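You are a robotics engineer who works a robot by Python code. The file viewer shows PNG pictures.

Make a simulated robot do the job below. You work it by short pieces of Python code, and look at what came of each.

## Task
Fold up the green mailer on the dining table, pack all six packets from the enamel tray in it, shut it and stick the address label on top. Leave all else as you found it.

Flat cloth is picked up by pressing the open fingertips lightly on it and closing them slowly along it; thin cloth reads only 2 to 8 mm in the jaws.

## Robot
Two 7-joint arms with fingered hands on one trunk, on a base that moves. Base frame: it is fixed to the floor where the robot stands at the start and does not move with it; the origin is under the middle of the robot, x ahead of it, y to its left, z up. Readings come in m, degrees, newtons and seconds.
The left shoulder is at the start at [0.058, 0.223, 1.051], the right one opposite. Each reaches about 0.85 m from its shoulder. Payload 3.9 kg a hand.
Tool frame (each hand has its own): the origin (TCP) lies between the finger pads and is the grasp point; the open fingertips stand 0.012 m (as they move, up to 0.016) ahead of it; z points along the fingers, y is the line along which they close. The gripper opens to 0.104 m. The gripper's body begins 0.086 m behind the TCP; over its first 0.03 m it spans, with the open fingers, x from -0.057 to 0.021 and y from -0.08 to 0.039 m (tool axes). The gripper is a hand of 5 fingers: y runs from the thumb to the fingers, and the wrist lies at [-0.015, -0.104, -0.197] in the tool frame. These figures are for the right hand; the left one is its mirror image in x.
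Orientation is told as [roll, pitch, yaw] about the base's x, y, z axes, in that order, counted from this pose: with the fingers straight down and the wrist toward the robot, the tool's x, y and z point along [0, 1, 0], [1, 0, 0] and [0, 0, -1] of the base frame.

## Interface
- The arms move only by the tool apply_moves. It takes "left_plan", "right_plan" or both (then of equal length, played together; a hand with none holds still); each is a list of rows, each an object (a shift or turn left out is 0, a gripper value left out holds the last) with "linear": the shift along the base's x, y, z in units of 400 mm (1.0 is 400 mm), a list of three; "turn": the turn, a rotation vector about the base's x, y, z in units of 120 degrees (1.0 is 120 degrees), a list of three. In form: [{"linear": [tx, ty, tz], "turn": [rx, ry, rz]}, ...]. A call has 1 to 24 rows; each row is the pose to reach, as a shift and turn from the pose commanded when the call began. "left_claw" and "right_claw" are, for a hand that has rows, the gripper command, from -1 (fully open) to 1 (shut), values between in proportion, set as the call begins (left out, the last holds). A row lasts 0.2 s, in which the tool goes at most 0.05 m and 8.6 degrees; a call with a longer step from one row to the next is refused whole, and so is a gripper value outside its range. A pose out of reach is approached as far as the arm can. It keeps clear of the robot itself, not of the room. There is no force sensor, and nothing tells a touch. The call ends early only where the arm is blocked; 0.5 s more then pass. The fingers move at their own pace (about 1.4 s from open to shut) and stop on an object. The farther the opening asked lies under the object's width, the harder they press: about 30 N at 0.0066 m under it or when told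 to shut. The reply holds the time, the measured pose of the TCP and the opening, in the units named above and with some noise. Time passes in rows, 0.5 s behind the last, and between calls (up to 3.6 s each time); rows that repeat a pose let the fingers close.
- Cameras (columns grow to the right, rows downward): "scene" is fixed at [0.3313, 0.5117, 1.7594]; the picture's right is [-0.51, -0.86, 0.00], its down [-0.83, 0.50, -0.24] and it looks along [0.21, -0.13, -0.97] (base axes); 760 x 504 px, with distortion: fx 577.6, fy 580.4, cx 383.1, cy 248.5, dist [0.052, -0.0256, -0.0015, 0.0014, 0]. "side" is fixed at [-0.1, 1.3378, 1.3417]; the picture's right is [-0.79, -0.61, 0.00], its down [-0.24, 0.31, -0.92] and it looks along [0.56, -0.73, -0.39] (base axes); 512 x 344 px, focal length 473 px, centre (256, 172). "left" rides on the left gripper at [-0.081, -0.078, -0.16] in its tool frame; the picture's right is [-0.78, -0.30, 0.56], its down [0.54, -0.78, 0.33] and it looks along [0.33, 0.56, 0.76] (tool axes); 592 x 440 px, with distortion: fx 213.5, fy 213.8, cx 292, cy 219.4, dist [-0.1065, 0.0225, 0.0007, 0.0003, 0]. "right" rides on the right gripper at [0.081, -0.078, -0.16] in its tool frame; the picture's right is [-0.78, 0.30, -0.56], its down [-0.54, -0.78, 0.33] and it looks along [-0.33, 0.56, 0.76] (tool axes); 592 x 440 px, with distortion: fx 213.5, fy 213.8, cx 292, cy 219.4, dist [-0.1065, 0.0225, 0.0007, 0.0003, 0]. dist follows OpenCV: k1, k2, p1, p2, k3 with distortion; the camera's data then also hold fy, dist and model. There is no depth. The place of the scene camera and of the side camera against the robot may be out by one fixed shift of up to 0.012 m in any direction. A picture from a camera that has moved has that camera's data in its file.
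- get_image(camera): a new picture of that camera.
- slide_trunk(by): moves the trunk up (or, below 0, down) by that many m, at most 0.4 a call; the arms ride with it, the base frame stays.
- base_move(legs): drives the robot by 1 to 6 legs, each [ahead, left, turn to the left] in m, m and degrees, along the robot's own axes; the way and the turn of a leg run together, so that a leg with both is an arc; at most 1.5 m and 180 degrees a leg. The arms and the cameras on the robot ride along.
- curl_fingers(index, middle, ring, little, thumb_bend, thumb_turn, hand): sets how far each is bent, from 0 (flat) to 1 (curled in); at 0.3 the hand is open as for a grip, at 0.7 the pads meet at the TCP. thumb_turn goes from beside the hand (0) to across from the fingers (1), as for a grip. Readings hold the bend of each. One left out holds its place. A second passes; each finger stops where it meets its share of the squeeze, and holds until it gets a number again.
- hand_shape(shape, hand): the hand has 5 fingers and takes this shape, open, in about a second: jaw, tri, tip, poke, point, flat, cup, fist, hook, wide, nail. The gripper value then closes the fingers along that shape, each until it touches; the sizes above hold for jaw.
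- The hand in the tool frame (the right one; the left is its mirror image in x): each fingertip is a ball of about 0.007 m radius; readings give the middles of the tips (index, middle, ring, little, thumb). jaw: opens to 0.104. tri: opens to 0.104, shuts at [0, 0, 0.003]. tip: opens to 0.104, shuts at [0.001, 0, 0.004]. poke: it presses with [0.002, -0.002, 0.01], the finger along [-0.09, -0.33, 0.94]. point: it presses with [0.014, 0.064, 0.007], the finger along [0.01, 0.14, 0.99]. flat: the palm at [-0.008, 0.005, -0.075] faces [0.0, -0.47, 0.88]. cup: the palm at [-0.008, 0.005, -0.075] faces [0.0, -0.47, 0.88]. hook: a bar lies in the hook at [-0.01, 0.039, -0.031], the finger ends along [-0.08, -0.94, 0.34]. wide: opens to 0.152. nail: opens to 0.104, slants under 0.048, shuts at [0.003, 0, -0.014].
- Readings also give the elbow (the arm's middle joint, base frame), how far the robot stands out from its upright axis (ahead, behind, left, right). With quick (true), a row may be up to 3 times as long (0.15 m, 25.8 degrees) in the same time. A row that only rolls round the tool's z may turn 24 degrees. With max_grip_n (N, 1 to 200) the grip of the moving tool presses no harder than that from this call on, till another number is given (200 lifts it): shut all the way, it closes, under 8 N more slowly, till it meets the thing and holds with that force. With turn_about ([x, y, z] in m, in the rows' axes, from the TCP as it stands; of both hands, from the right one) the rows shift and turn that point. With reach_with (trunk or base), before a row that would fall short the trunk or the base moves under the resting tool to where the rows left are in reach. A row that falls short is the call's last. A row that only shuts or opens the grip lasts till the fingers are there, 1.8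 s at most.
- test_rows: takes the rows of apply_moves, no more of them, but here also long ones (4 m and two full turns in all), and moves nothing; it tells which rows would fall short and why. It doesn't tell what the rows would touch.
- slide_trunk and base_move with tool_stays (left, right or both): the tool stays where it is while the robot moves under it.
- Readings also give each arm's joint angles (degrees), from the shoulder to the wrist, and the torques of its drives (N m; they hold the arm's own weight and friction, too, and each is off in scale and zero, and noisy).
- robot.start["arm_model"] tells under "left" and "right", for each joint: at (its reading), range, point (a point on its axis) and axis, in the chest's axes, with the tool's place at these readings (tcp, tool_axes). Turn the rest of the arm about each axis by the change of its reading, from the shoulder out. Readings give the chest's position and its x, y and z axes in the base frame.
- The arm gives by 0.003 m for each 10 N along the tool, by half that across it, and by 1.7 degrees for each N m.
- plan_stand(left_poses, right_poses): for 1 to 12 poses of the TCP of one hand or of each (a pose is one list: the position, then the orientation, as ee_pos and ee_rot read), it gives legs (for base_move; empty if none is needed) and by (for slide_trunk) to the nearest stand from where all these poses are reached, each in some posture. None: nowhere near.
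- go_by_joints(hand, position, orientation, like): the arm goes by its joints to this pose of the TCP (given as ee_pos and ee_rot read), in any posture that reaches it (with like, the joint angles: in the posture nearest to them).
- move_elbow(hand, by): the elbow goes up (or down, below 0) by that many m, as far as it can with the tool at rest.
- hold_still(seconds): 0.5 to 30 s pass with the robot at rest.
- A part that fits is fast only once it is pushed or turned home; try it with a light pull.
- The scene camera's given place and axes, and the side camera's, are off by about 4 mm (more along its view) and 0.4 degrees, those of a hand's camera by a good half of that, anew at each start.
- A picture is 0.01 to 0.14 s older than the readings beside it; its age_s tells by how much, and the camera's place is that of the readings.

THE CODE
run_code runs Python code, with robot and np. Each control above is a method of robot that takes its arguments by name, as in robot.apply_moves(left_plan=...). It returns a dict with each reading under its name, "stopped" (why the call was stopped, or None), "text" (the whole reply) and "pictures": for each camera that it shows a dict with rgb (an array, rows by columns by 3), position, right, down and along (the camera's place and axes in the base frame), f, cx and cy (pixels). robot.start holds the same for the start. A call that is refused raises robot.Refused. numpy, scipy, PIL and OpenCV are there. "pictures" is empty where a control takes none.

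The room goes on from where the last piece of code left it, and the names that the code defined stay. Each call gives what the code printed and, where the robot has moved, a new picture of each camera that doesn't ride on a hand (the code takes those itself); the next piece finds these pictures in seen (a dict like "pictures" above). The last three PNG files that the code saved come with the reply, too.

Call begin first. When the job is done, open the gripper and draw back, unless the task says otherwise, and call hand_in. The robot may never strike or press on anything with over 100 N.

Request:
begin()

```text
The code runs in /workdir/runs/start0.
time_s: 0.0
left_ee_pos: [0.3201, 0.4051, 0.9805]
left_ee_rot: [0.0, 0.0, 0.0]
left_width: 0.1036
left_shape: jaw
left_bend: [0.3, 0.3, 0.3, 0.3, 0.3, 0.97]
left_fingertips: [[-0.0059, 0.058, 0.0026], [0.0112, 0.0591, 0.0034], [0.0279, 0.0595, -0.0003], [0.0432, 0.0562, -0.0191], [0.0005, -0.0586, 0.0018]]
left_joint angles: [-1.2, 70.2, 58.2, 134.4, 86.4, -105.4, 27.9]
left_joint torques: [4.29, 12.0, 4.76, -1.43, -0.36, 0.58, 0.03]
left_elbow: [0.0478, 0.5365, 0.9543]
right_ee_pos: [0.4368, 0.0054, 1.0513]
right_ee_rot: [0.0, 0.0, -0.2]
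right_width: 0.1037
right_shape: jaw
right_bend: [0.3, 0.3, 0.3, 0.3, 0.3, 0.97]
right_fingertips: [[0.0071, 0.0577, 0.0032], [-0.0105, 0.0589, 0.0037], [-0.0281, 0.0591, -0.0009], [-0.0432, 0.057, -0.0191], [0.0004, -0.0599, 0.0023]]
right_joint angles: [120.4, 17.6, -73.5, 109.1, -101.2, 105.5, -92.2]
right_joint torques: [12.96, 1.91, 5.65, -2.22, -0.72, -0.12, -0.07]
right_elbow: [0.3567, -0.304, 1.1665]
trunk travel left (down, up): [-0.175, 0.216]
robot x, y, heading: [-0.0048, -0.0003, 0.0]
stands out: [0.513, 0.424, 0.61, 0.365]
chest position: [0.02, 0.0015, 1.0565]
chest axes: [[0.9859, -0.0003, -0.1673], [0.0, 1.0, -0.0018], [0.1673, 0.0018, 0.9859]]
at 0 s; pictures: scene, side
```

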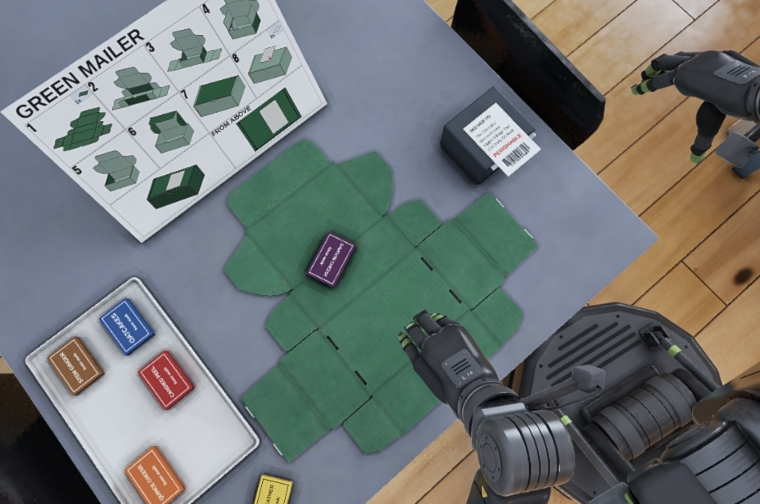

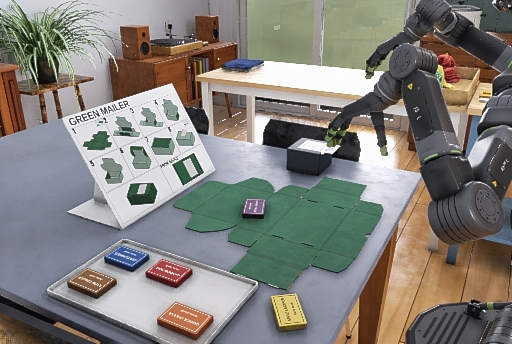

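```python
import cv2, os
from PIL import Image
print(robot.start.keys())
print(robot.start['arm_model'])
P=robot.start['pictures']
for k,v in P.items():
    print(k,{a:(b if a!='rgb' else b.shape) for a,b in v.items()})
def save(name,img): Image.fromarray(img).save(name)
def crop(img,x0,y0,x1,y1,s):
    return cv2.resize(img[y0:y1,x0:x1],None,fx=s,fy=s,interpolation=cv2.INTER_CUBIC)
sc=P['scene']['rgb']
save('a.png',crop(sc,0,0,340,250,4))
save('b.png',crop(sc,210,120,560,480,3))
r=robot.get_image(camera='left'); print(r.keys())
l=r['pictures']['left']
r=robot.get_image(camera='right')
rr=r['pictures']['right']
save('c.png',np.hstack([l['rgb'],rr['rgb']]))
print({a:(b if a!='rgb' else b.shape) for a,b in l.items()})
```

```text
dict_keys(['stopped', 'text', 'time_s', 'left_ee_pos', 'left_ee_rot', 'left_width', 'left_shape', 'left_bend', 'left_fingertips', 'left_joint angles', 'left_joint torques', 'left_elbow', 'right_ee_pos', 'right_ee_rot', 'right_width', 'right_shape', 'right_bend', 'right_fingertips', 'right_joint angles', 'right_joint torques', 'right_elbow', 'trunk travel left (down, up)', 'robot x, y, heading', 'stands out', 'chest position', 'chest axes', 'pictures', 'arm_model'])
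{'left': {'at': [-1.17, 70.17, 58.2, 134.4, 86.42, -105.36, 27.91], 'range': [[-66.0, 170.0], [-23.0, 147.0], [-147.0, 147.0], [2.0, 144.0], [-164.0, 164.0], [-115.0, 115.0], [-172.0, 172.0]], 'point': [[0.039, 0.1516, 0.0008], [0.039, 0.2211, 0.0009], [0.0383, 0.3136, -0.0323], [0.0476, 0.5352, -0.0939], [0.093, 0.5088, -0.0102], [0.1737, 0.4156, 0.1543], [0.2137, 0.4157, 0.1166]], 'axis': [[0.0003, -1.0, -0.0018], [0.9998, 0.0003, -0.0196], [0.0069, -0.9413, 0.3375], [0.84, -0.1776, -0.5126], [-0.3924, 0.4535, -0.8002], [-0.3215, -0.8827, -0.3427], [-0.727, -0.0017, 0.6866]], 'slides': [False, False, False, False, False, False, False], 'tcp': [0.3097, 0.401, -0.0227], 'tool_axes': [[0.0001, 1.0, 0.0026], [0.9859, -0.0005, 0.1674], [0.1674, 0.0026, -0.9859]]}, 'right': {'at': [120.44, 17.6, -73.52, 109.05, -101.21, 105.53, -92.22], 'range': [[-66.0, 170.0], [-23.0, 147.0], [-147.0, 147.0], [2.0, 144.0], [-164.0, 164.0], [-115.0, 115.0], [-172.0, 172.0]], 'point': [[0.0391, -0.1555, 0.0002], [0.0391, -0.225, 0.0001], [0.1199, -0.2547, 0.0476], [0.3104, -0.306, 0.1662], [0.3103, -0.2126, 0.1986], [0.2757, -0.0147, 0.2426], [0.3156, -0.0146, 0.2048]], 'axis': [[0.0003, -1.0, -0.0018], [0.5073, 0.0017, -0.8617], [0.8215, -0.303, 0.4831], [-0.5603, -0.272, 0.7823], [-0.1683, 0.9622, 0.214], [-0.6866, 0.0413, -0.7259], [0.7265, 0.0017, -0.6871]], 'slides': [False, False, False, False, False, False, False], 'tcp': [0.4115, 0.0007, 0.0656], 'tool_axes': [[0.0006, 1.0, 0.0031], [0.986, -0.0011, 0.1667], [0.1667, 0.003, -0.986]]}}
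scene {'position': array([0.3313, 0.5117, 1.7594]), 'right': array([-0.5138, -0.8579,  0.    ]), 'down': array([-0.832 ,  0.4983, -0.244 ]), 'along': array([ 0.2093, -0.1254, -0.9698]), 'f': 577.6, 'cx': 383.1, 'cy': 248.5, 'fy': 580.4, 'dist': array([ 0.052 , -0.0256, -0.0015,  0.0014,  0.    ]), 'model': 'radial', 'age_s': 0.071, 'rgb': (504, 760, 3)}
right {'position': array([0.3561, 0.0865, 1.2105]), 'right': array([ 0.2963, -0.7768,  0.5558]), 'down': array([-0.7777, -0.534 , -0.3318]), 'along': array([ 0.5544, -0.334 , -0.7622]), 'f': 213.5, 'cx': 292.0, 'cy': 219.4, 'fy': 213.8, 'dist': array([-0.1065,  0.0225,  0.0007,  0.0003,  0.    ]), 'model': 'radial', 'age_s': 0.067, 'rgb': (440, 592, 3)}
left {'position': array([0.2445, 0.3265, 1.1389]), 'right': array([-0.2961, -0.7768, -0.5559]), 'down': array([-0.7769,  0.5343, -0.3328]), 'along': array([ 0.5556,  0.3334, -0.7617]), 'f': 213.5, 'cx': 292.0, 'cy': 219.4, 'fy': 213.8, 'dist': array([-0.1065,  0.0225,  0.0007,  0.0003,  0.    ]), 'model': 'radial', 'age_s': 0.076, 'rgb': (440, 592, 3)}
side {'position': array([-0.1   ,  1.3378,  1.3417]), 'right': array([-0.7941, -0.6078,  0.    ]), 'down': array([-0.2396,  0.3131, -0.919 ]), 'along': array([ 0.5586, -0.7298, -0.3942]), 'f': 472.6, 'cx': 256.0, 'cy': 172.0, 'age_s': 0.079, 'rgb': (344, 512, 3)}
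dict_keys(['stopped', 'text', 'taken', 'pictures'])
{'position': array([0.2445, 0.3265, 1.1389]), 'right': array([-0.2961, -0.7768, -0.5559]), 'down': array([-0.7769,  0.5343, -0.3328]), 'along': array([ 0.5556,  0.3334, -0.7617]), 'f': 213.5, 'cx': 292.0, 'cy': 219.4, 'fy': 213.8, 'dist': array([-0.1065,  0.0225,  0.0007,  0.0003,  0.    ]), 'model': 'radial', 'age_s': 0.076, 'rgb': (440, 592, 3)}
at 0 s; pictures: a.png, b.png, c.png
```

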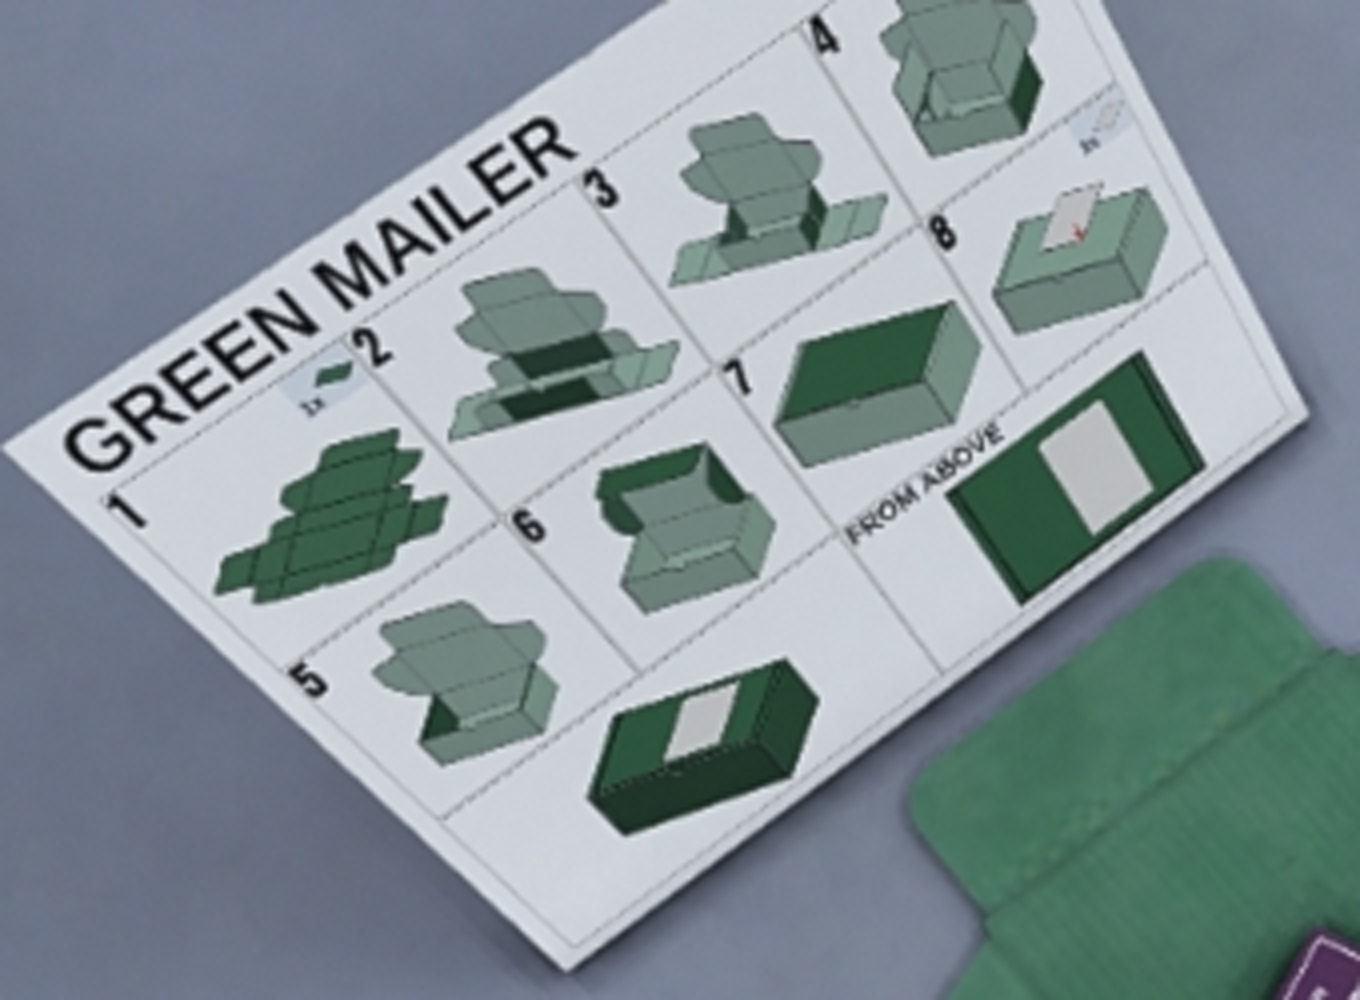

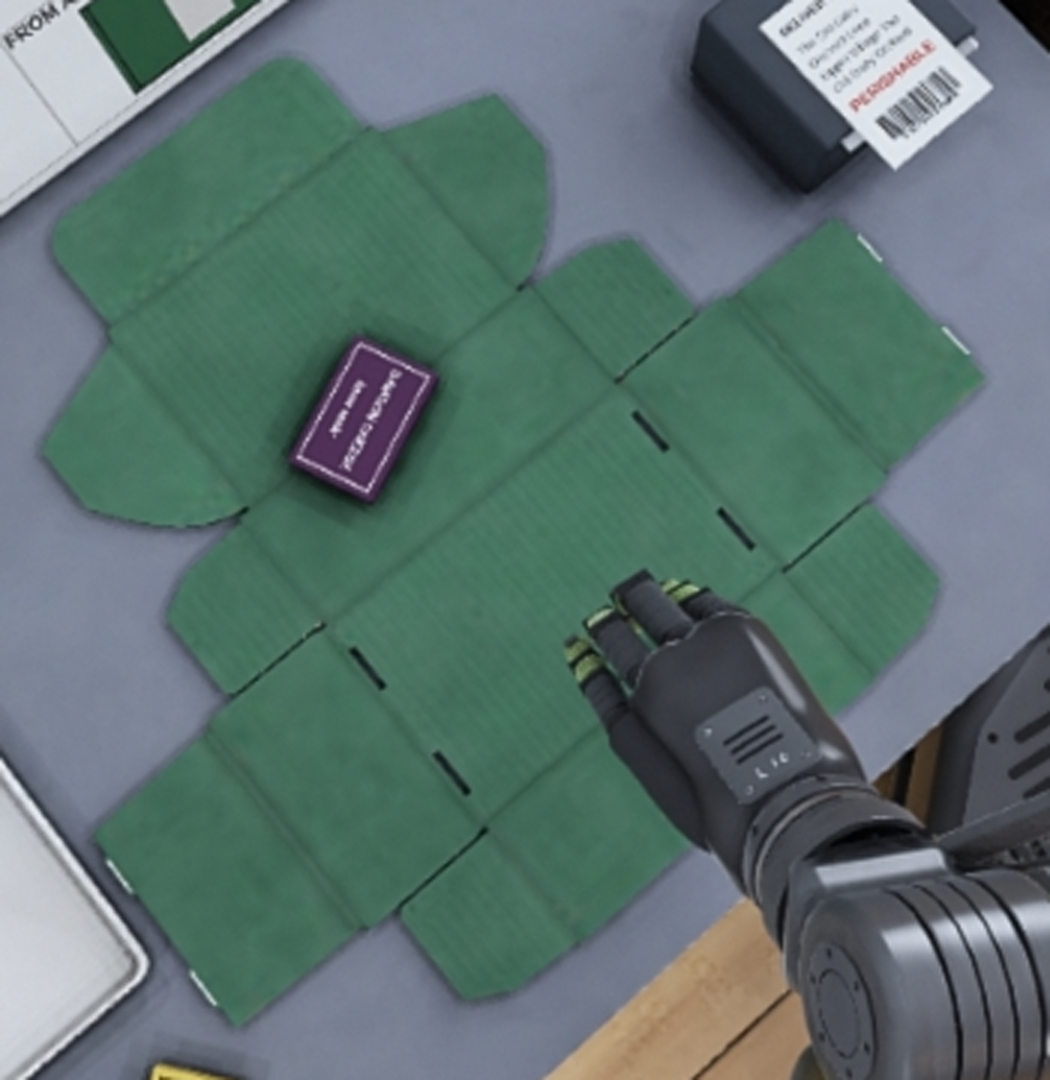

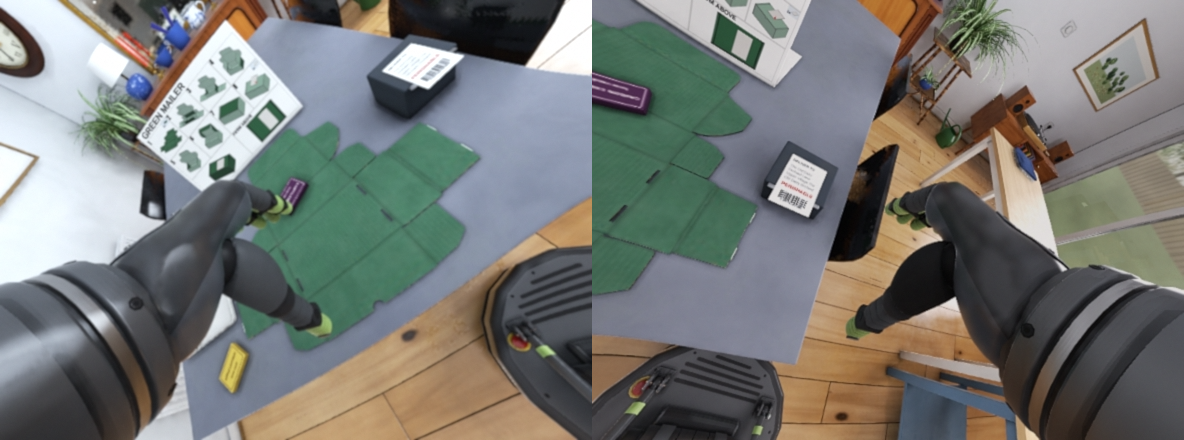

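```python
from scipy.spatial.transform import Rotation as Rot
def camK(c):
    return np.array([[c['f'],0,c['cx']],[0,c.get('fy',c['f']),c['cy']],[0,0,1.]]), np.array(c.get('dist',np.zeros(5)),float)
def camR(c): return np.array([c['right'],c['down'],c['along']],float)
def proj(c,X):
    X=np.atleast_2d(np.array(X,float)); K,d=camK(c)
    Y=(X-c['position'])@camR(c).T
    x=Y[:,0]/Y[:,2]; y=Y[:,1]/Y[:,2]; r2=x*x+y*y
    k1,k2,p1,p2,k3=d
    f=1+k1*r2+k2*r2**2+k3*r2**3
    xd=x*f+2*p1*x*y+p2*(r2+2*x*x); yd=y*f+p1*(r2+2*y*y)+2*p2*x*y
    uv=np.stack([K[0,0]*xd+K[0,2],K[1,1]*yd+K[1,2]],1)
    uv[Y[:,2]<=0.01]=-1e4
    return uv
def ray(c,uv):
    K,d=camK(c)
    p=cv2.undistortPointsIter(np.array([[uv]],float),K,d,None,None,(3,100,1e-9))[0,0]
    v=np.array([p[0],p[1],1.])@camR(c); return v/np.linalg.norm(v)
def onz(c,uv,z):
    v=ray(c,uv); t=(z-c['position'][2])/v[2]; return c['position']+t*v
def tri(obs):
    A=np.zeros((3,3));b=np.zeros(3)
    for c,uv in obs:
        v=ray(c,uv); M=np.eye(3)-np.outer(v,v); A+=M; b+=M@c['position']
    X=np.linalg.solve(A,b)
    return X,[np.round(proj(c,X)[0]-uv,1) for c,uv in obs]
def topview(c,z,x0,x1,y0,y1,res=0.001,grid=0.05):
    # up = +x, left = +y
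    xs=np.arange(x1,x0,-res); ys=np.arange(y1,y0,-res)
    Xg,Yg=np.meshgrid(xs,ys,indexing='ij')
    uv=proj(c,np.stack([Xg.ravel(),Yg.ravel(),np.full(Xg.size,z)],1)).astype(np.float32)
    im=cv2.remap(c['rgb'],uv[:,0].reshape(Xg.shape),uv[:,1].reshape(Xg.shape),cv2.INTER_CUBIC)
    im=np.ascontiguousarray(im)
    if grid:
        for x in np.arange(np.ceil(x0/grid)*grid,x1,grid):
            r=int(round((x1-x)/res)); cv2.putText(im,'%.2f'%x,(2,r-2),0,0.4,(255,255,0),1)
            for y in np.arange(np.ceil(y0/grid)*grid,y1,grid):
                cc=int(round((y1-y)/res)); cv2.drawMarker(im,(cc,r),(255,255,0),cv2.MARKER_CROSS,7,1)
        for y in np.arange(np.ceil(y0/grid)*grid,y1,grid):
            cc=int(round((y1-y)/res)); cv2.putText(im,'%.2f'%y,(cc-14,12),0,0.4,(255,255,0),1)
    return im
np.set_printoptions(precision=4,suppress=True,linewidth=160)
S0=P['scene'];D0=P['side'];L0=P['left'];R0=P['right']
# table corner
print(tri([(S0,(659,239)),(D0,(421,175)),(R0,(797-592,363))]))
print(tri([(S0,(538,246)),(L0,(480,157)),(R0,(726-592,268))]))
print(tri([(S0,(488,193)),(L0,(423,123)),(R0,(759-592,205))]))
save('a.png',crop(D0['rgb'],30,70,430,344,3.5))
```

```text
(array([ 0.3104, -0.0512,  0.7514]), [array([ 0.6, -0.3]), array([ 1., -0.]), array([-0.4, -2. ])])
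(array([0.4073, 0.1411, 0.7591]), [array([1.9, 0.3]), array([0.6, 1.6]), array([ 0.7, -2.7])])
(array([0.5373, 0.1601, 0.7558]), [array([ 2.1, -0.4]), array([-2.2,  1.2]), array([0.4, 0.2])])
at 0 s; pictures: a.png
```

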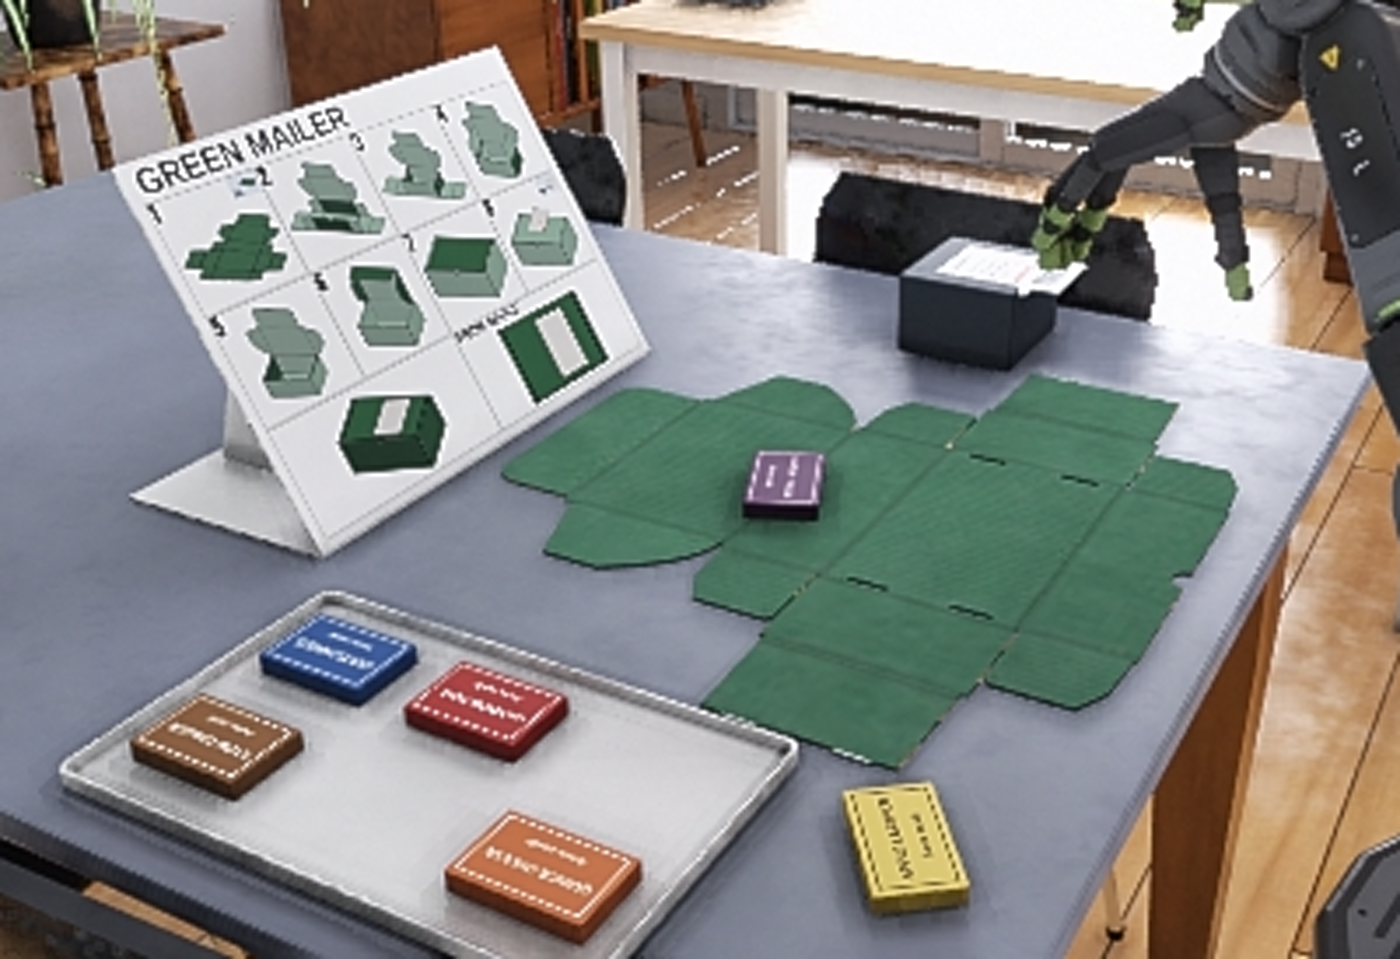

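```python
save('a.png',topview(S0,0.752,0.25,0.95,-0.1,1.1,res=0.0008))
save('b.png',topview(L0,0.752,0.25,0.95,-0.1,0.8,res=0.0008))
save('c.png',topview(D0,0.752,0.25,0.95,-0.1,1.1,res=0.0008))
```

```text
at 0 s; pictures: a.png, b.png, c.png
```

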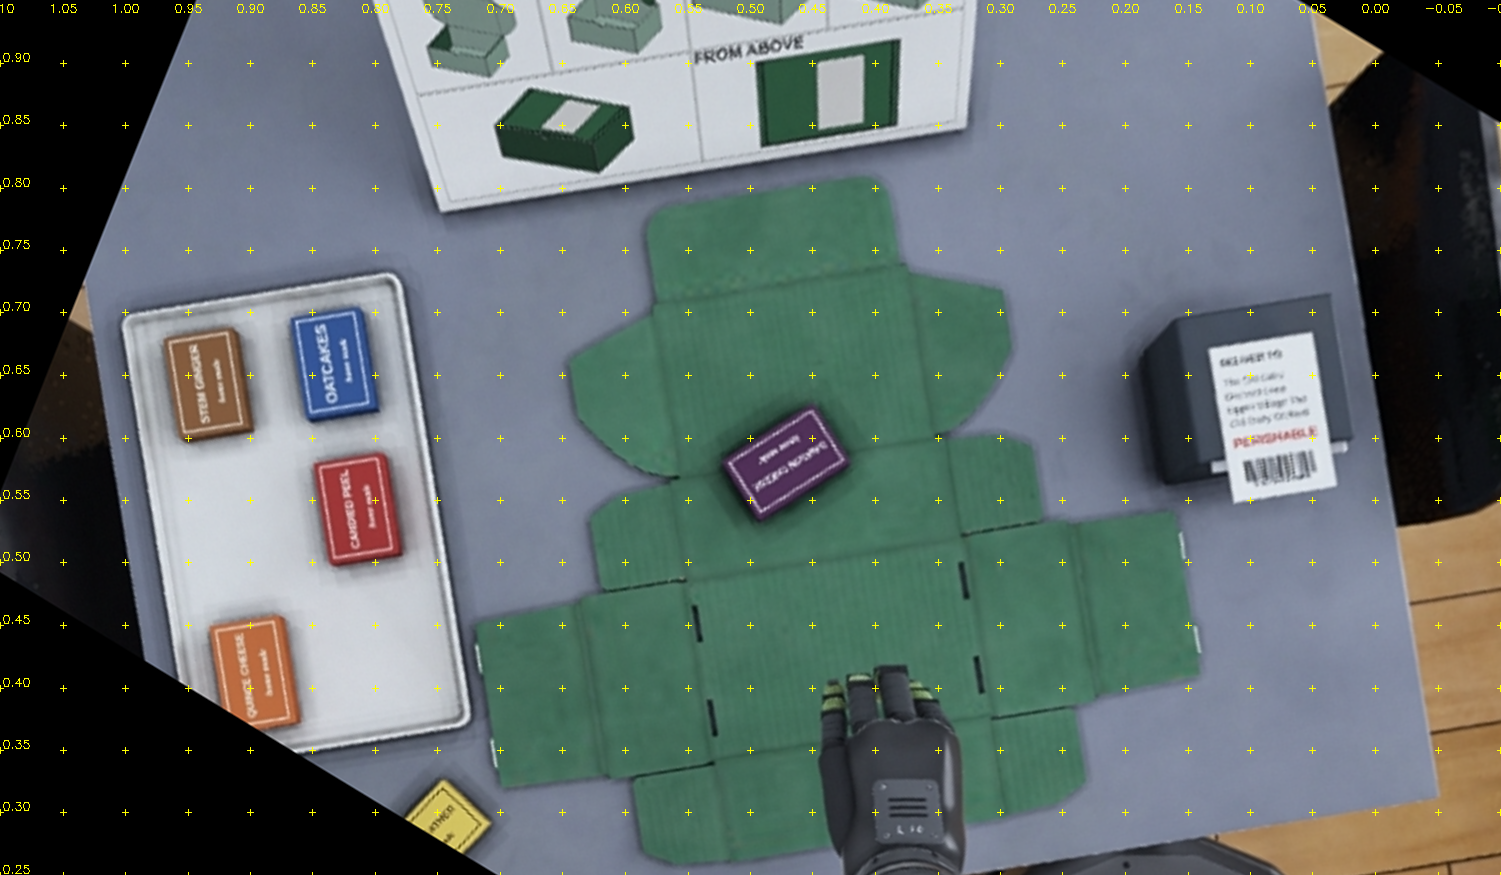

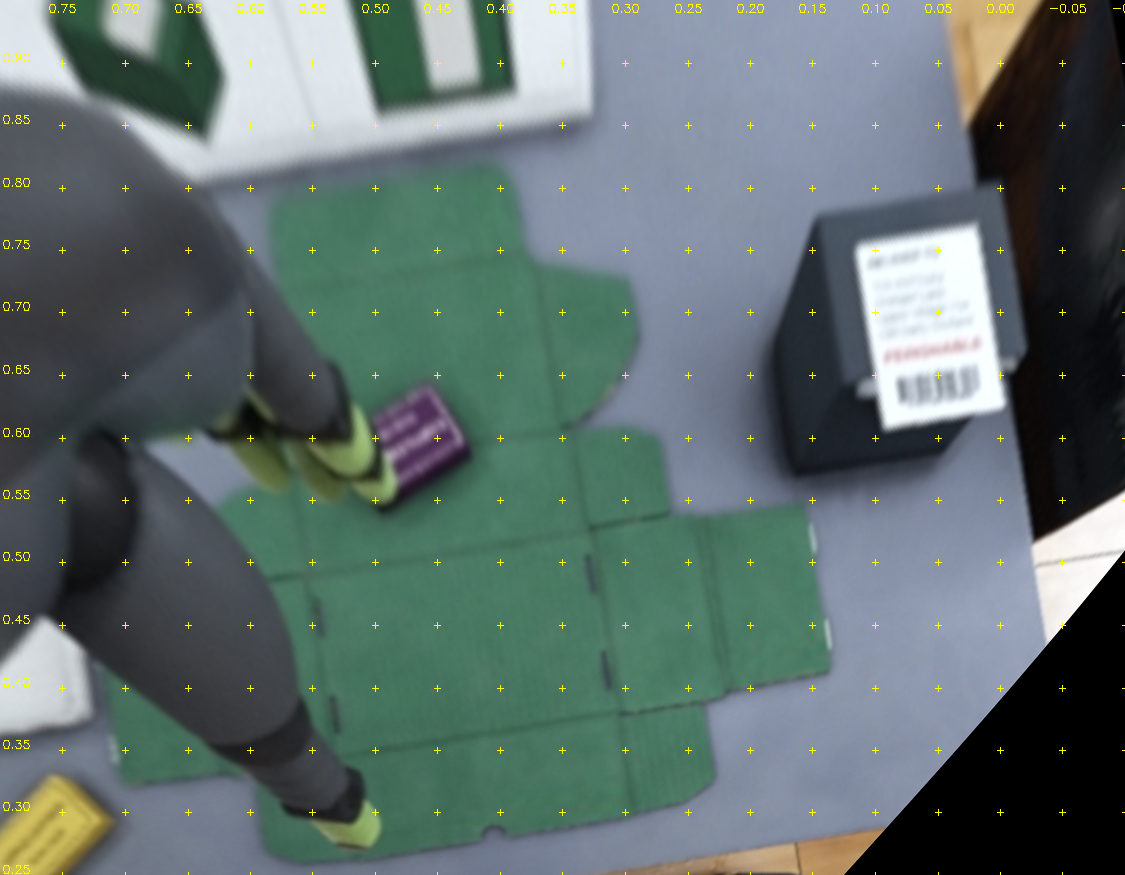

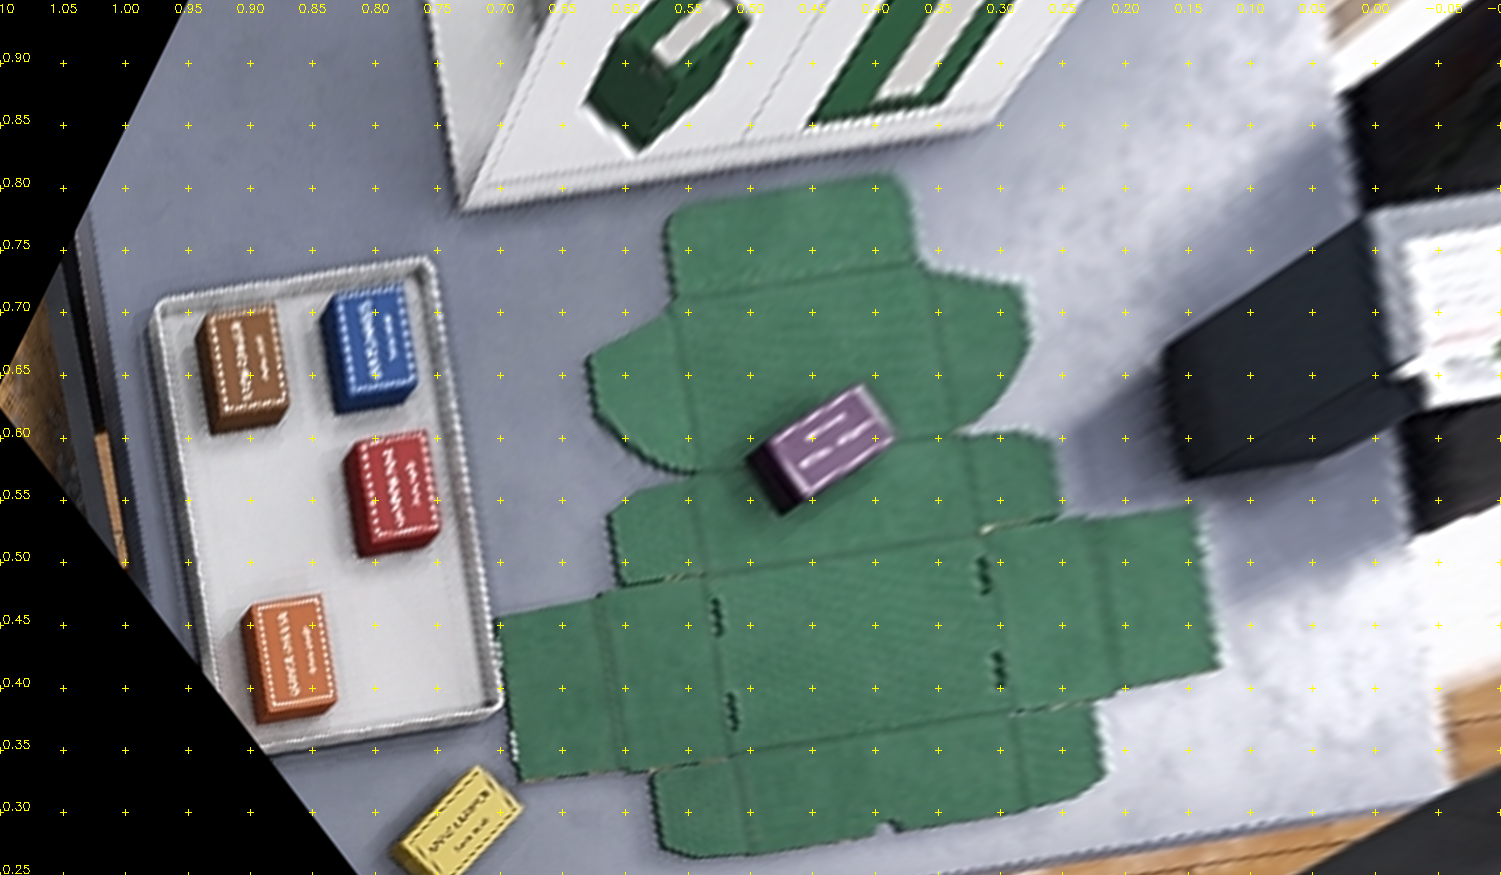

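```python
import time
save('a.png',topview(S0,0.0,-0.5,1.0,-0.8,1.0,res=0.002,grid=0.1))
save('b.png',np.hstack([crop(L0['rgb'],0,0,592,440,1.5),crop(R0['rgb'],0,0,592,440,1.5)]))
for uv in [(350,343),(372,343),(396,222)]:
    print(uv,onz(D0,uv,0.75),onz(D0,uv,0.3),onz(D0,uv,0))
print(onz(S0,(659,239),.752),onz(S0,(368,503),.752))
for z in (0.2,0.3):
  print([onz(S0,uv,z) for uv in [(520,370),(545,335),(585,305),(650,310),(700,340),(722,385)]])
```

```text
(350, 343) [0.1556 0.7374 0.75  ] [0.35   0.2808 0.3   ] [ 0.4796 -0.0236  0.    ]
(372, 343) [0.1255 0.7144 0.75  ] [0.297  0.2402 0.3   ] [ 0.4114 -0.0759  0.    ]
(396, 222) [0.2588 0.2822 0.75  ] [ 0.5317 -0.5206  0.3   ] [ 0.7136 -1.0558  0.    ]
[ 0.3105 -0.0495  0.752 ] [0.2007 0.6185 0.752 ]
[array([0.2011, 0.1699, 0.2   ]), array([0.2424, 0.0613, 0.2   ]), array([ 0.2535, -0.0766,  0.2   ]), array([ 0.1546, -0.2164,  0.2   ]), array([ 0.0252, -0.2792,  0.2   ]), array([-0.0936, -0.2545,  0.2   ])]
[array([0.2094, 0.1918, 0.3   ]), array([0.2481, 0.0902, 0.3   ]), array([ 0.2585, -0.0389,  0.3   ]), array([ 0.1659, -0.1697,  0.3   ]), array([ 0.0448, -0.2285,  0.3   ]), array([-0.0663, -0.2054,  0.3   ])]
at 0 s; pictures: a.png, b.png
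```

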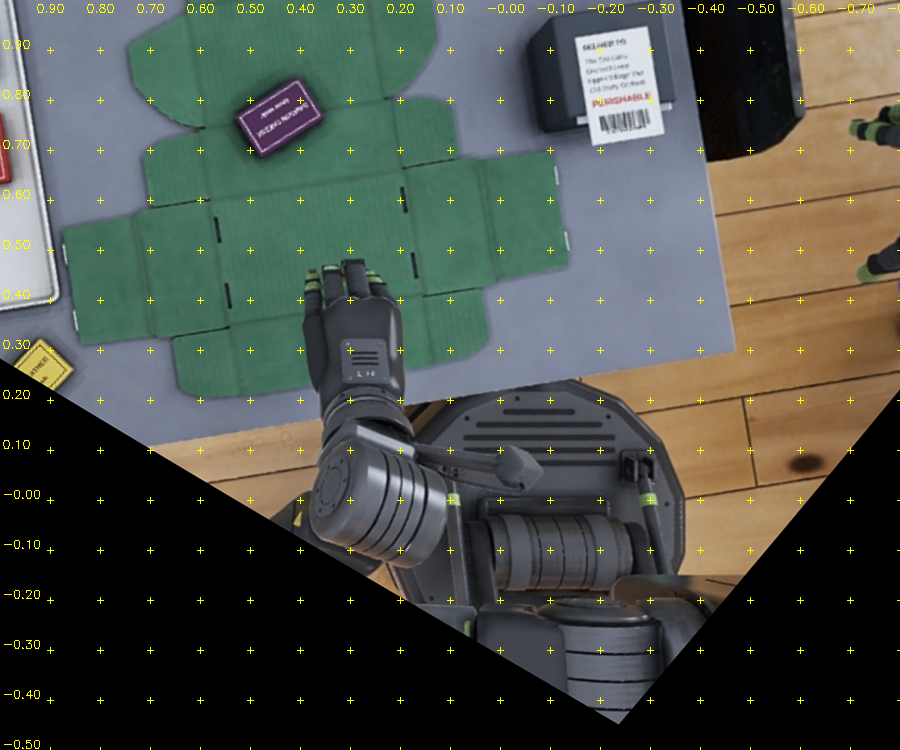

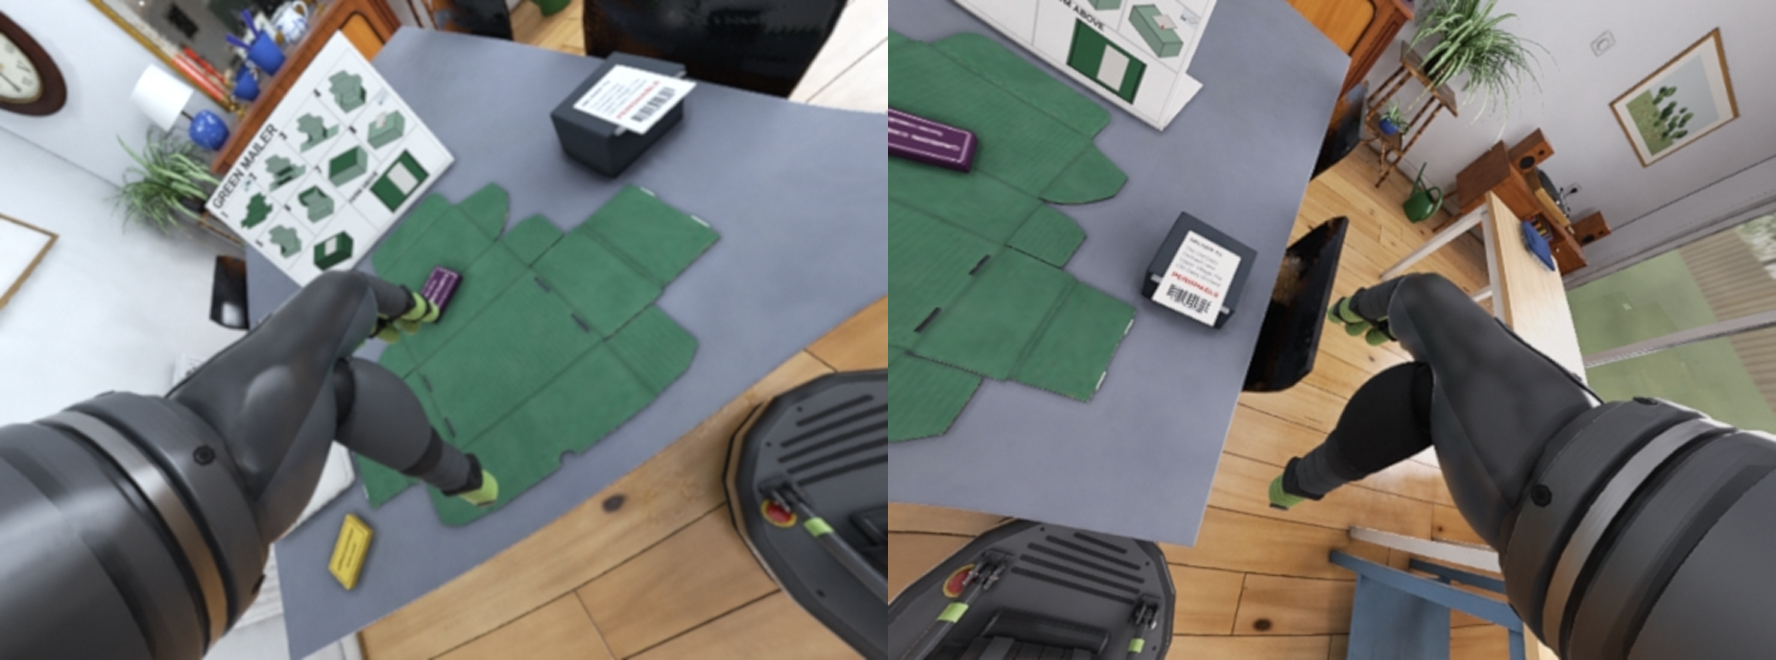

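```python
RT0=np.array([[0,1,0],[1,0,0],[0,0,-1.]]).T
def Re(e): return Rot.from_euler('xyz',e,degrees=True).as_matrix()@RT0
def eR(R): return Rot.from_matrix(R@RT0.T).as_euler('xyz',degrees=True)
def Rx(a): return Rot.from_euler('x',a,degrees=True).as_matrix()
def Ry(a): return Rot.from_euler('y',a,degrees=True).as_matrix()
def Rz(a): return Rot.from_euler('z',a,degrees=True).as_matrix()
A=lambda *x: np.array(x,float)
ST={'r':robot.start}
def meas(h): r=ST['r']; return np.array(r[h+'_ee_pos']),Re(r[h+'_ee_rot'])
CMD={h:meas(h) for h in ('left','right')}
def sync(*hs):
    for h in (hs or ('left','right')): CMD[h]=meas(h)
def upd(r):
    ST['r']=r
    if r['stopped']: print('STOPPED:',r['stopped'])
    return r
def ang(Ra,Rb): return np.degrees(np.linalg.norm(Rot.from_matrix(Rb@Ra.T).as_rotvec()))
def interp(a,b,t):
    return a[0]+(b[0]-a[0])*t, Rot.from_rotvec(Rot.from_matrix(b[1]@a[1].T).as_rotvec()*t).as_matrix()@a[1]
def rows_of(h,poses):
    p0,R0_=CMD[h]
    return [{'linear':((p-p0)/0.4).tolist(),'turn':(Rot.from_matrix(R@R0_.T).as_rotvec(degrees=True)/120).tolist()} for p,R in poses]
def dense(way,step,astep):
    hs=list(way); n=len(way[hs[0]]); out={h:[] for h in hs}; cur={h:CMD[h] for h in hs}
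    for i in range(n):
        k=1
        for h in hs:
            w=way[h][i]; k=max(k,int(np.ceil(np.linalg.norm(w[0]-cur[h][0])/step-1e-6)),int(np.ceil(ang(cur[h][1],w[1])/astep-1e-6)))
        for h in hs:
            out[h]+= [interp(cur[h],way[h][i],(j+1)/k) for j in range(k)]; cur[h]=way[h][i]
    return out
def move(left=None,right=None,step=0.03,astep=7,lc=None,rc=None,**kw):
    way={}
    for h,w in (('left',left),('right',right)):
        if w is not None: way[h]=[w] if isinstance(w,tuple) else list(w)
    out=dense(way,step,astep); n=len(next(iter(out.values()))); i=0
    while i<n:
        m=min(24,n-i)
        while any(ang(CMD[h][1],q[1])>119 or np.abs(q[0]-CMD[h][0]).max()>0.399 for h in out for q in out[h][i:i+m]): m-=1
        a=dict(kw)
        for h in out: a[h+'_plan']=rows_of(h,out[h][i:i+m])
        if lc is not None and 'left' in out: a['left_claw']=float(lc)
        if rc is not None and 'right' in out: a['right_claw']=float(rc)
        r=upd(robot.apply_moves(**a))
        if r['stopped']:
            print(r['text'][:500]); sync(*out); return False
        for h in out: CMD[h]=out[h][i+m-1]
        i+=m
        for h in out:
            e=np.linalg.norm(meas(h)[0]-CMD[h][0])
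            if e>0.012: print('ERR',h,e,r['text'][:400]); return False
    return True
def show(*hs):
    r=ST['r']
    for h in (hs or ('left','right')):
        p,R=meas(h); print(h,p,np.round(eR(R),1),'err',np.round((p-CMD[h][0])*1000,1),round(ang(R,CMD[h][1]),1),'w',r[h+'_width'],'q',r[h+'_joint angles'],'el',r[h+'_elbow'])
def pic(n): return robot.get_image(camera=n)['pictures'][n]
AM=robot.start['arm_model']
def fk(h,q,full=False):
    m=AM[h]; R=np.eye(3); t=np.zeros(3); pts=[];axs=[]
    for i in range(7):
        p=np.array(m['point'][i]); a=np.array(m['axis'][i]); a/=np.linalg.norm(a)
        pts.append(R@p+t); axs.append(R@a)
        Ri=Rot.from_rotvec(a*np.radians(q[i]-m['at'][i])).as_matrix()
        t=t+R@(p-Ri@p); R=R@Ri
    p=R@np.array(m['tcp'])+t; Rt=R@np.array(m['tool_axes']).T
    return (p,Rt,np.array(pts),np.array(axs)) if full else (p,Rt)
def chest(): r=ST['r']; return np.array(r['chest position']),np.array(r['chest axes']).T
c,Rc=chest()
for h in ('left','right'):
    p,R=fk(h,ST['r'][h+'_joint angles']); print(c+Rc@p,eR(Rc@R))
p,R=CMD['left']
tgt=(A(0.25,0.5,1.1),Rz(80)@R)
print(robot.test_rows(left_plan=rows_of('left',dense({'left':[tgt]},0.04,8)['left']))['text'])
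```

```text
[0.3214 0.4025 0.9815] [ 0.1045  0.0506 -0.0172]
[0.4364 0.0024 1.0521] [ 0.0982  0.0637 -0.0087]
left hand would fall short: row 6, 7, 8, 9, 10 (row 6: joint 1, 6 at its end (1 is at the shoulder); short by 0.014 m and 7.0 degrees; another posture of the arm reaches the last pose; with reach_with the robot looks for a place from which the rows are in reach)
left fingertips at the last pose, as now bent (base frame): [[0.267, 0.555, 1.098], [0.25, 0.558, 1.097], [0.233, 0.562, 1.101], [0.218, 0.562, 1.12], [0.24, 0.44, 1.099]]
at 0 s; pictures: scene, side
```

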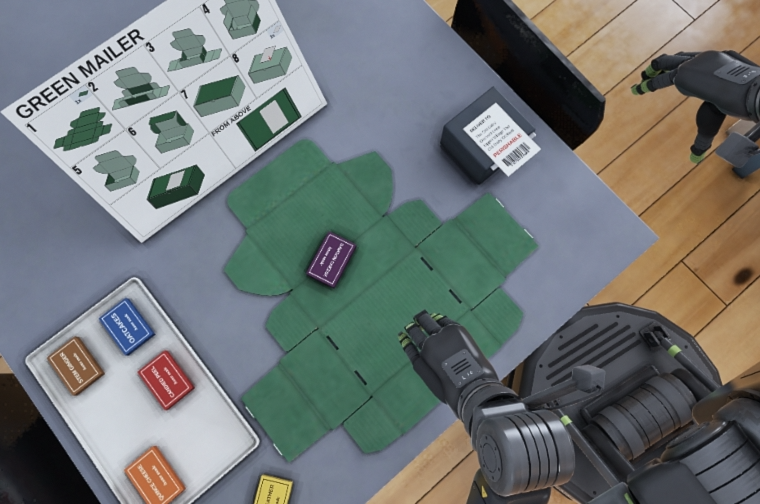

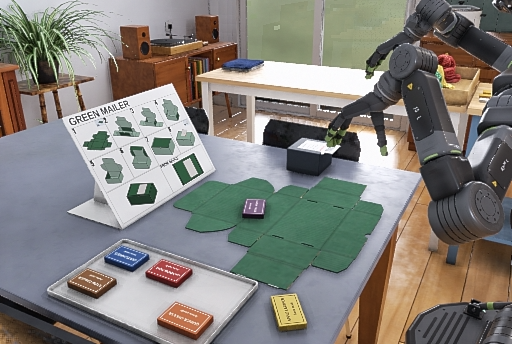

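```python
from scipy.optimize import least_squares
def rodr(a,t):
    K=np.array([[0,-a[2],a[1]],[a[2],0,-a[0]],[-a[1],a[0],0]]); return np.eye(3)+np.sin(t)*K+(1-np.cos(t))*K@K
MM={h:(np.array(AM[h]['point']),np.array(AM[h]['axis'])/np.linalg.norm(AM[h]['axis'],axis=1)[:,None],np.array(AM[h]['at']),np.array(AM[h]['range']),np.array(AM[h]['tcp']),np.array(AM[h]['tool_axes']).T) for h in ('left','right')}
def fk(h,q,full=False):
    Pp,Ax,at,rg,tcp,ta=MM[h]; R=np.eye(3); t=np.zeros(3); pts=[];axs=[]
    for i in range(7):
        p=Pp[i];a=Ax[i]; pts.append(R@p+t); axs.append(R@a)
        Ri=rodr(a,np.radians(q[i]-at[i])); t=t+R@(p-Ri@p); R=R@Ri
    return (R@tcp+t,R@ta,np.array(pts),np.array(axs)) if full else (R@tcp+t,R@ta)
def ik1(h,p,R,q0,it=60,center=0.0):
    rg=MM[h][3]; q=np.array(q0,float)
    for k in range(it):
        pp,RR,pts,axs=fk(h,q,True)
        E=R@RR.T; w=Rot.from_matrix(E).as_rotvec()
        e=np.r_[p-pp,0.2*w]
        if np.linalg.norm(e)<3e-4 and (center==0 or k>15): break
        J=np.vstack([np.cross(axs,pp-pts).T,0.2*axs.T])
        g=J.T@e; J2=J.copy()
        J2[:,((q<=rg[:,0]+1e-6)&(g<0))|((q>=rg[:,1]-1e-6)&(g>0))]=0
        Ji=J2.T@np.linalg.inv(J2@J2.T+1e-4*np.eye(6)); dq=Ji@e
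        if center and k<=13:
            gr=np.exp(-(q-rg[:,0])/15)-np.exp(-(rg[:,1]-q)/15); dq+=center*(np.eye(7)-Ji@J2)@gr
        m=np.abs(dq).max()
        if m>0.4: dq*=0.4/m
        q=np.clip(q+np.degrees(dq),rg[:,0],rg[:,1])
    return q,np.linalg.norm(e)
rng=np.random.default_rng(0)
def margin(h,q): rg=MM[h][3]; return np.minimum(q-rg[:,0],rg[:,1]-q).min()
def iks(h,pose,ch=None,n=14,top=3,pr=True):
    c,Rc=ch or chest(); p=Rc.T@(pose[0]-c); R=Rc.T@pose[1]; rg=MM[h][3]; out=[]
    for i in range(n):
        q0=ST['r'][h+'_joint angles'] if i==0 else rng.uniform(rg[:,0]*0.8,rg[:,1]*0.8)
        q,e=ik1(h,p,R,q0,center=0.5)
        if e<1e-3 and not any(np.abs(q-o[1]).max()<20 for o in out): out.append((margin(h,q),q,c+Rc@fk(h,q,True)[2][3]))
    out.sort(key=lambda o:-o[0])
    if pr:
        for o in out[:top]: print('  m%.0f'%o[0],np.round(o[1]),'el',np.round(o[2],2))
        if not out: print('  none')
    return out
def test(left=None,right=None,step=0.1,astep=15):
    way={h:([w] if isinstance(w,tuple) else list(w)) for h,w in (('left',left),('right',right)) if w is not None}
    out=dense(way,step,astep)
    t=robot.test_rows(**{h+'_plan':rows_of(h,out[h]) for h in out})['text']
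    print('\n'.join(l for l in t.split('\n') if 'fingertips at' not in l))
tgt=(A(0.2,0.6,1.0),Re([0,25,0]))
t0=time.time();iks('left',tgt);print(time.time()-t0)
test(left=tgt)
```

```text
m29 [ 141.   16.   83.   97. -118.  -86. -114.] el [0.29 0.33 1.26]
  m12 [ 50. 135. -49.  97. 128. -76. -27.] el [-0.07  0.47  1.23]
  m12 [ 50. 135. -49.  97. -52.  76. 152.] el [-0.07  0.46  1.23]
0.6561903953552246
left hand would fall short: row 3 (row 3: joint 1, 6 at its end (1 is at the shoulder); short by 0.008 m and 1.0 degrees; another posture of the arm reaches the last pose; with reach_with the robot looks for a place from which the rows are in reach)
at 0 s; pictures: scene, side
```

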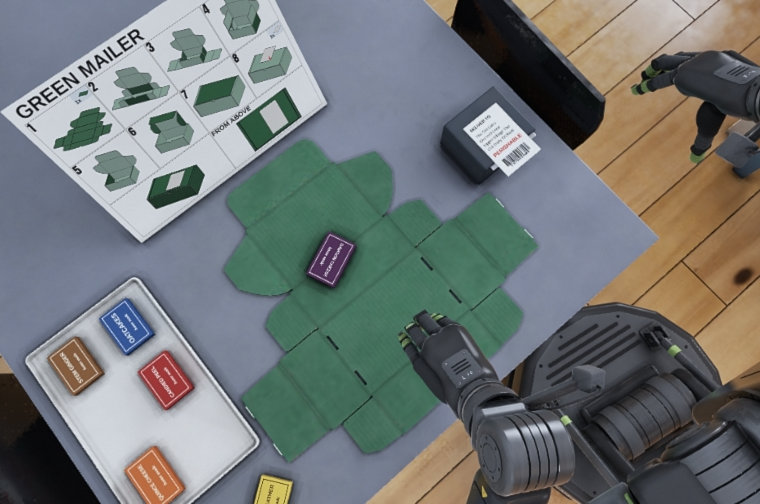

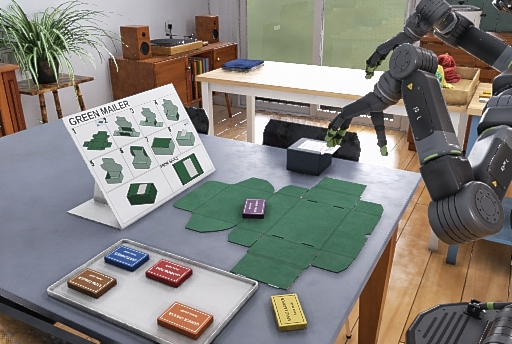

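```python
r=upd(robot.slide_trunk(by=0.19)); sync(); show(); print(r['chest position'],r['chest axes'],r['stands out'])
tgt=(A(0.2,0.6,1.0),Re([0,25,0]))
test(left=tgt)
move(left=tgt); show('left')
l=pic('left'); save('a.png',crop(l['rgb'],0,0,592,440,1.5))
```

```text
left [0.3223 0.405  1.1693] [-0.1 -0.2  0. ] err [0. 0. 0.] 0.0 w 0.1036 q [6.7, 69.7, 35.4, 129.6, 78.2, -103.2, 27.0] el [0.0422, 0.5333, 1.1526]
right [0.4372 0.0043 1.2407] [ 0.   0.  -0.2] err [0. 0. 0.] 0.0 w 0.1037 q [112.1, 18.3, -80.3, 102.3, -103.0, 97.6, -98.0] el [0.3047, -0.3091, 1.3721]
[-0.0283, 0.0027, 1.2516] [[1.0, 0.0, -0.004], [0.0, 1.0, -0.0018], [0.004, 0.0018, 1.0]] [0.513, 0.323, 0.611, 0.365]
every row is in reach
left [0.1979 0.599  1.0026] [ 0.3 25.2  0.3] err [-2.1 -1.   2.6] 0.4 w 0.1036 q [-39.0, 58.4, 61.7, 102.5, 71.9, -99.8, -15.7] el [-0.0819, 0.5112, 1.1263]
at 6 s; pictures: scene, side, a.png
```

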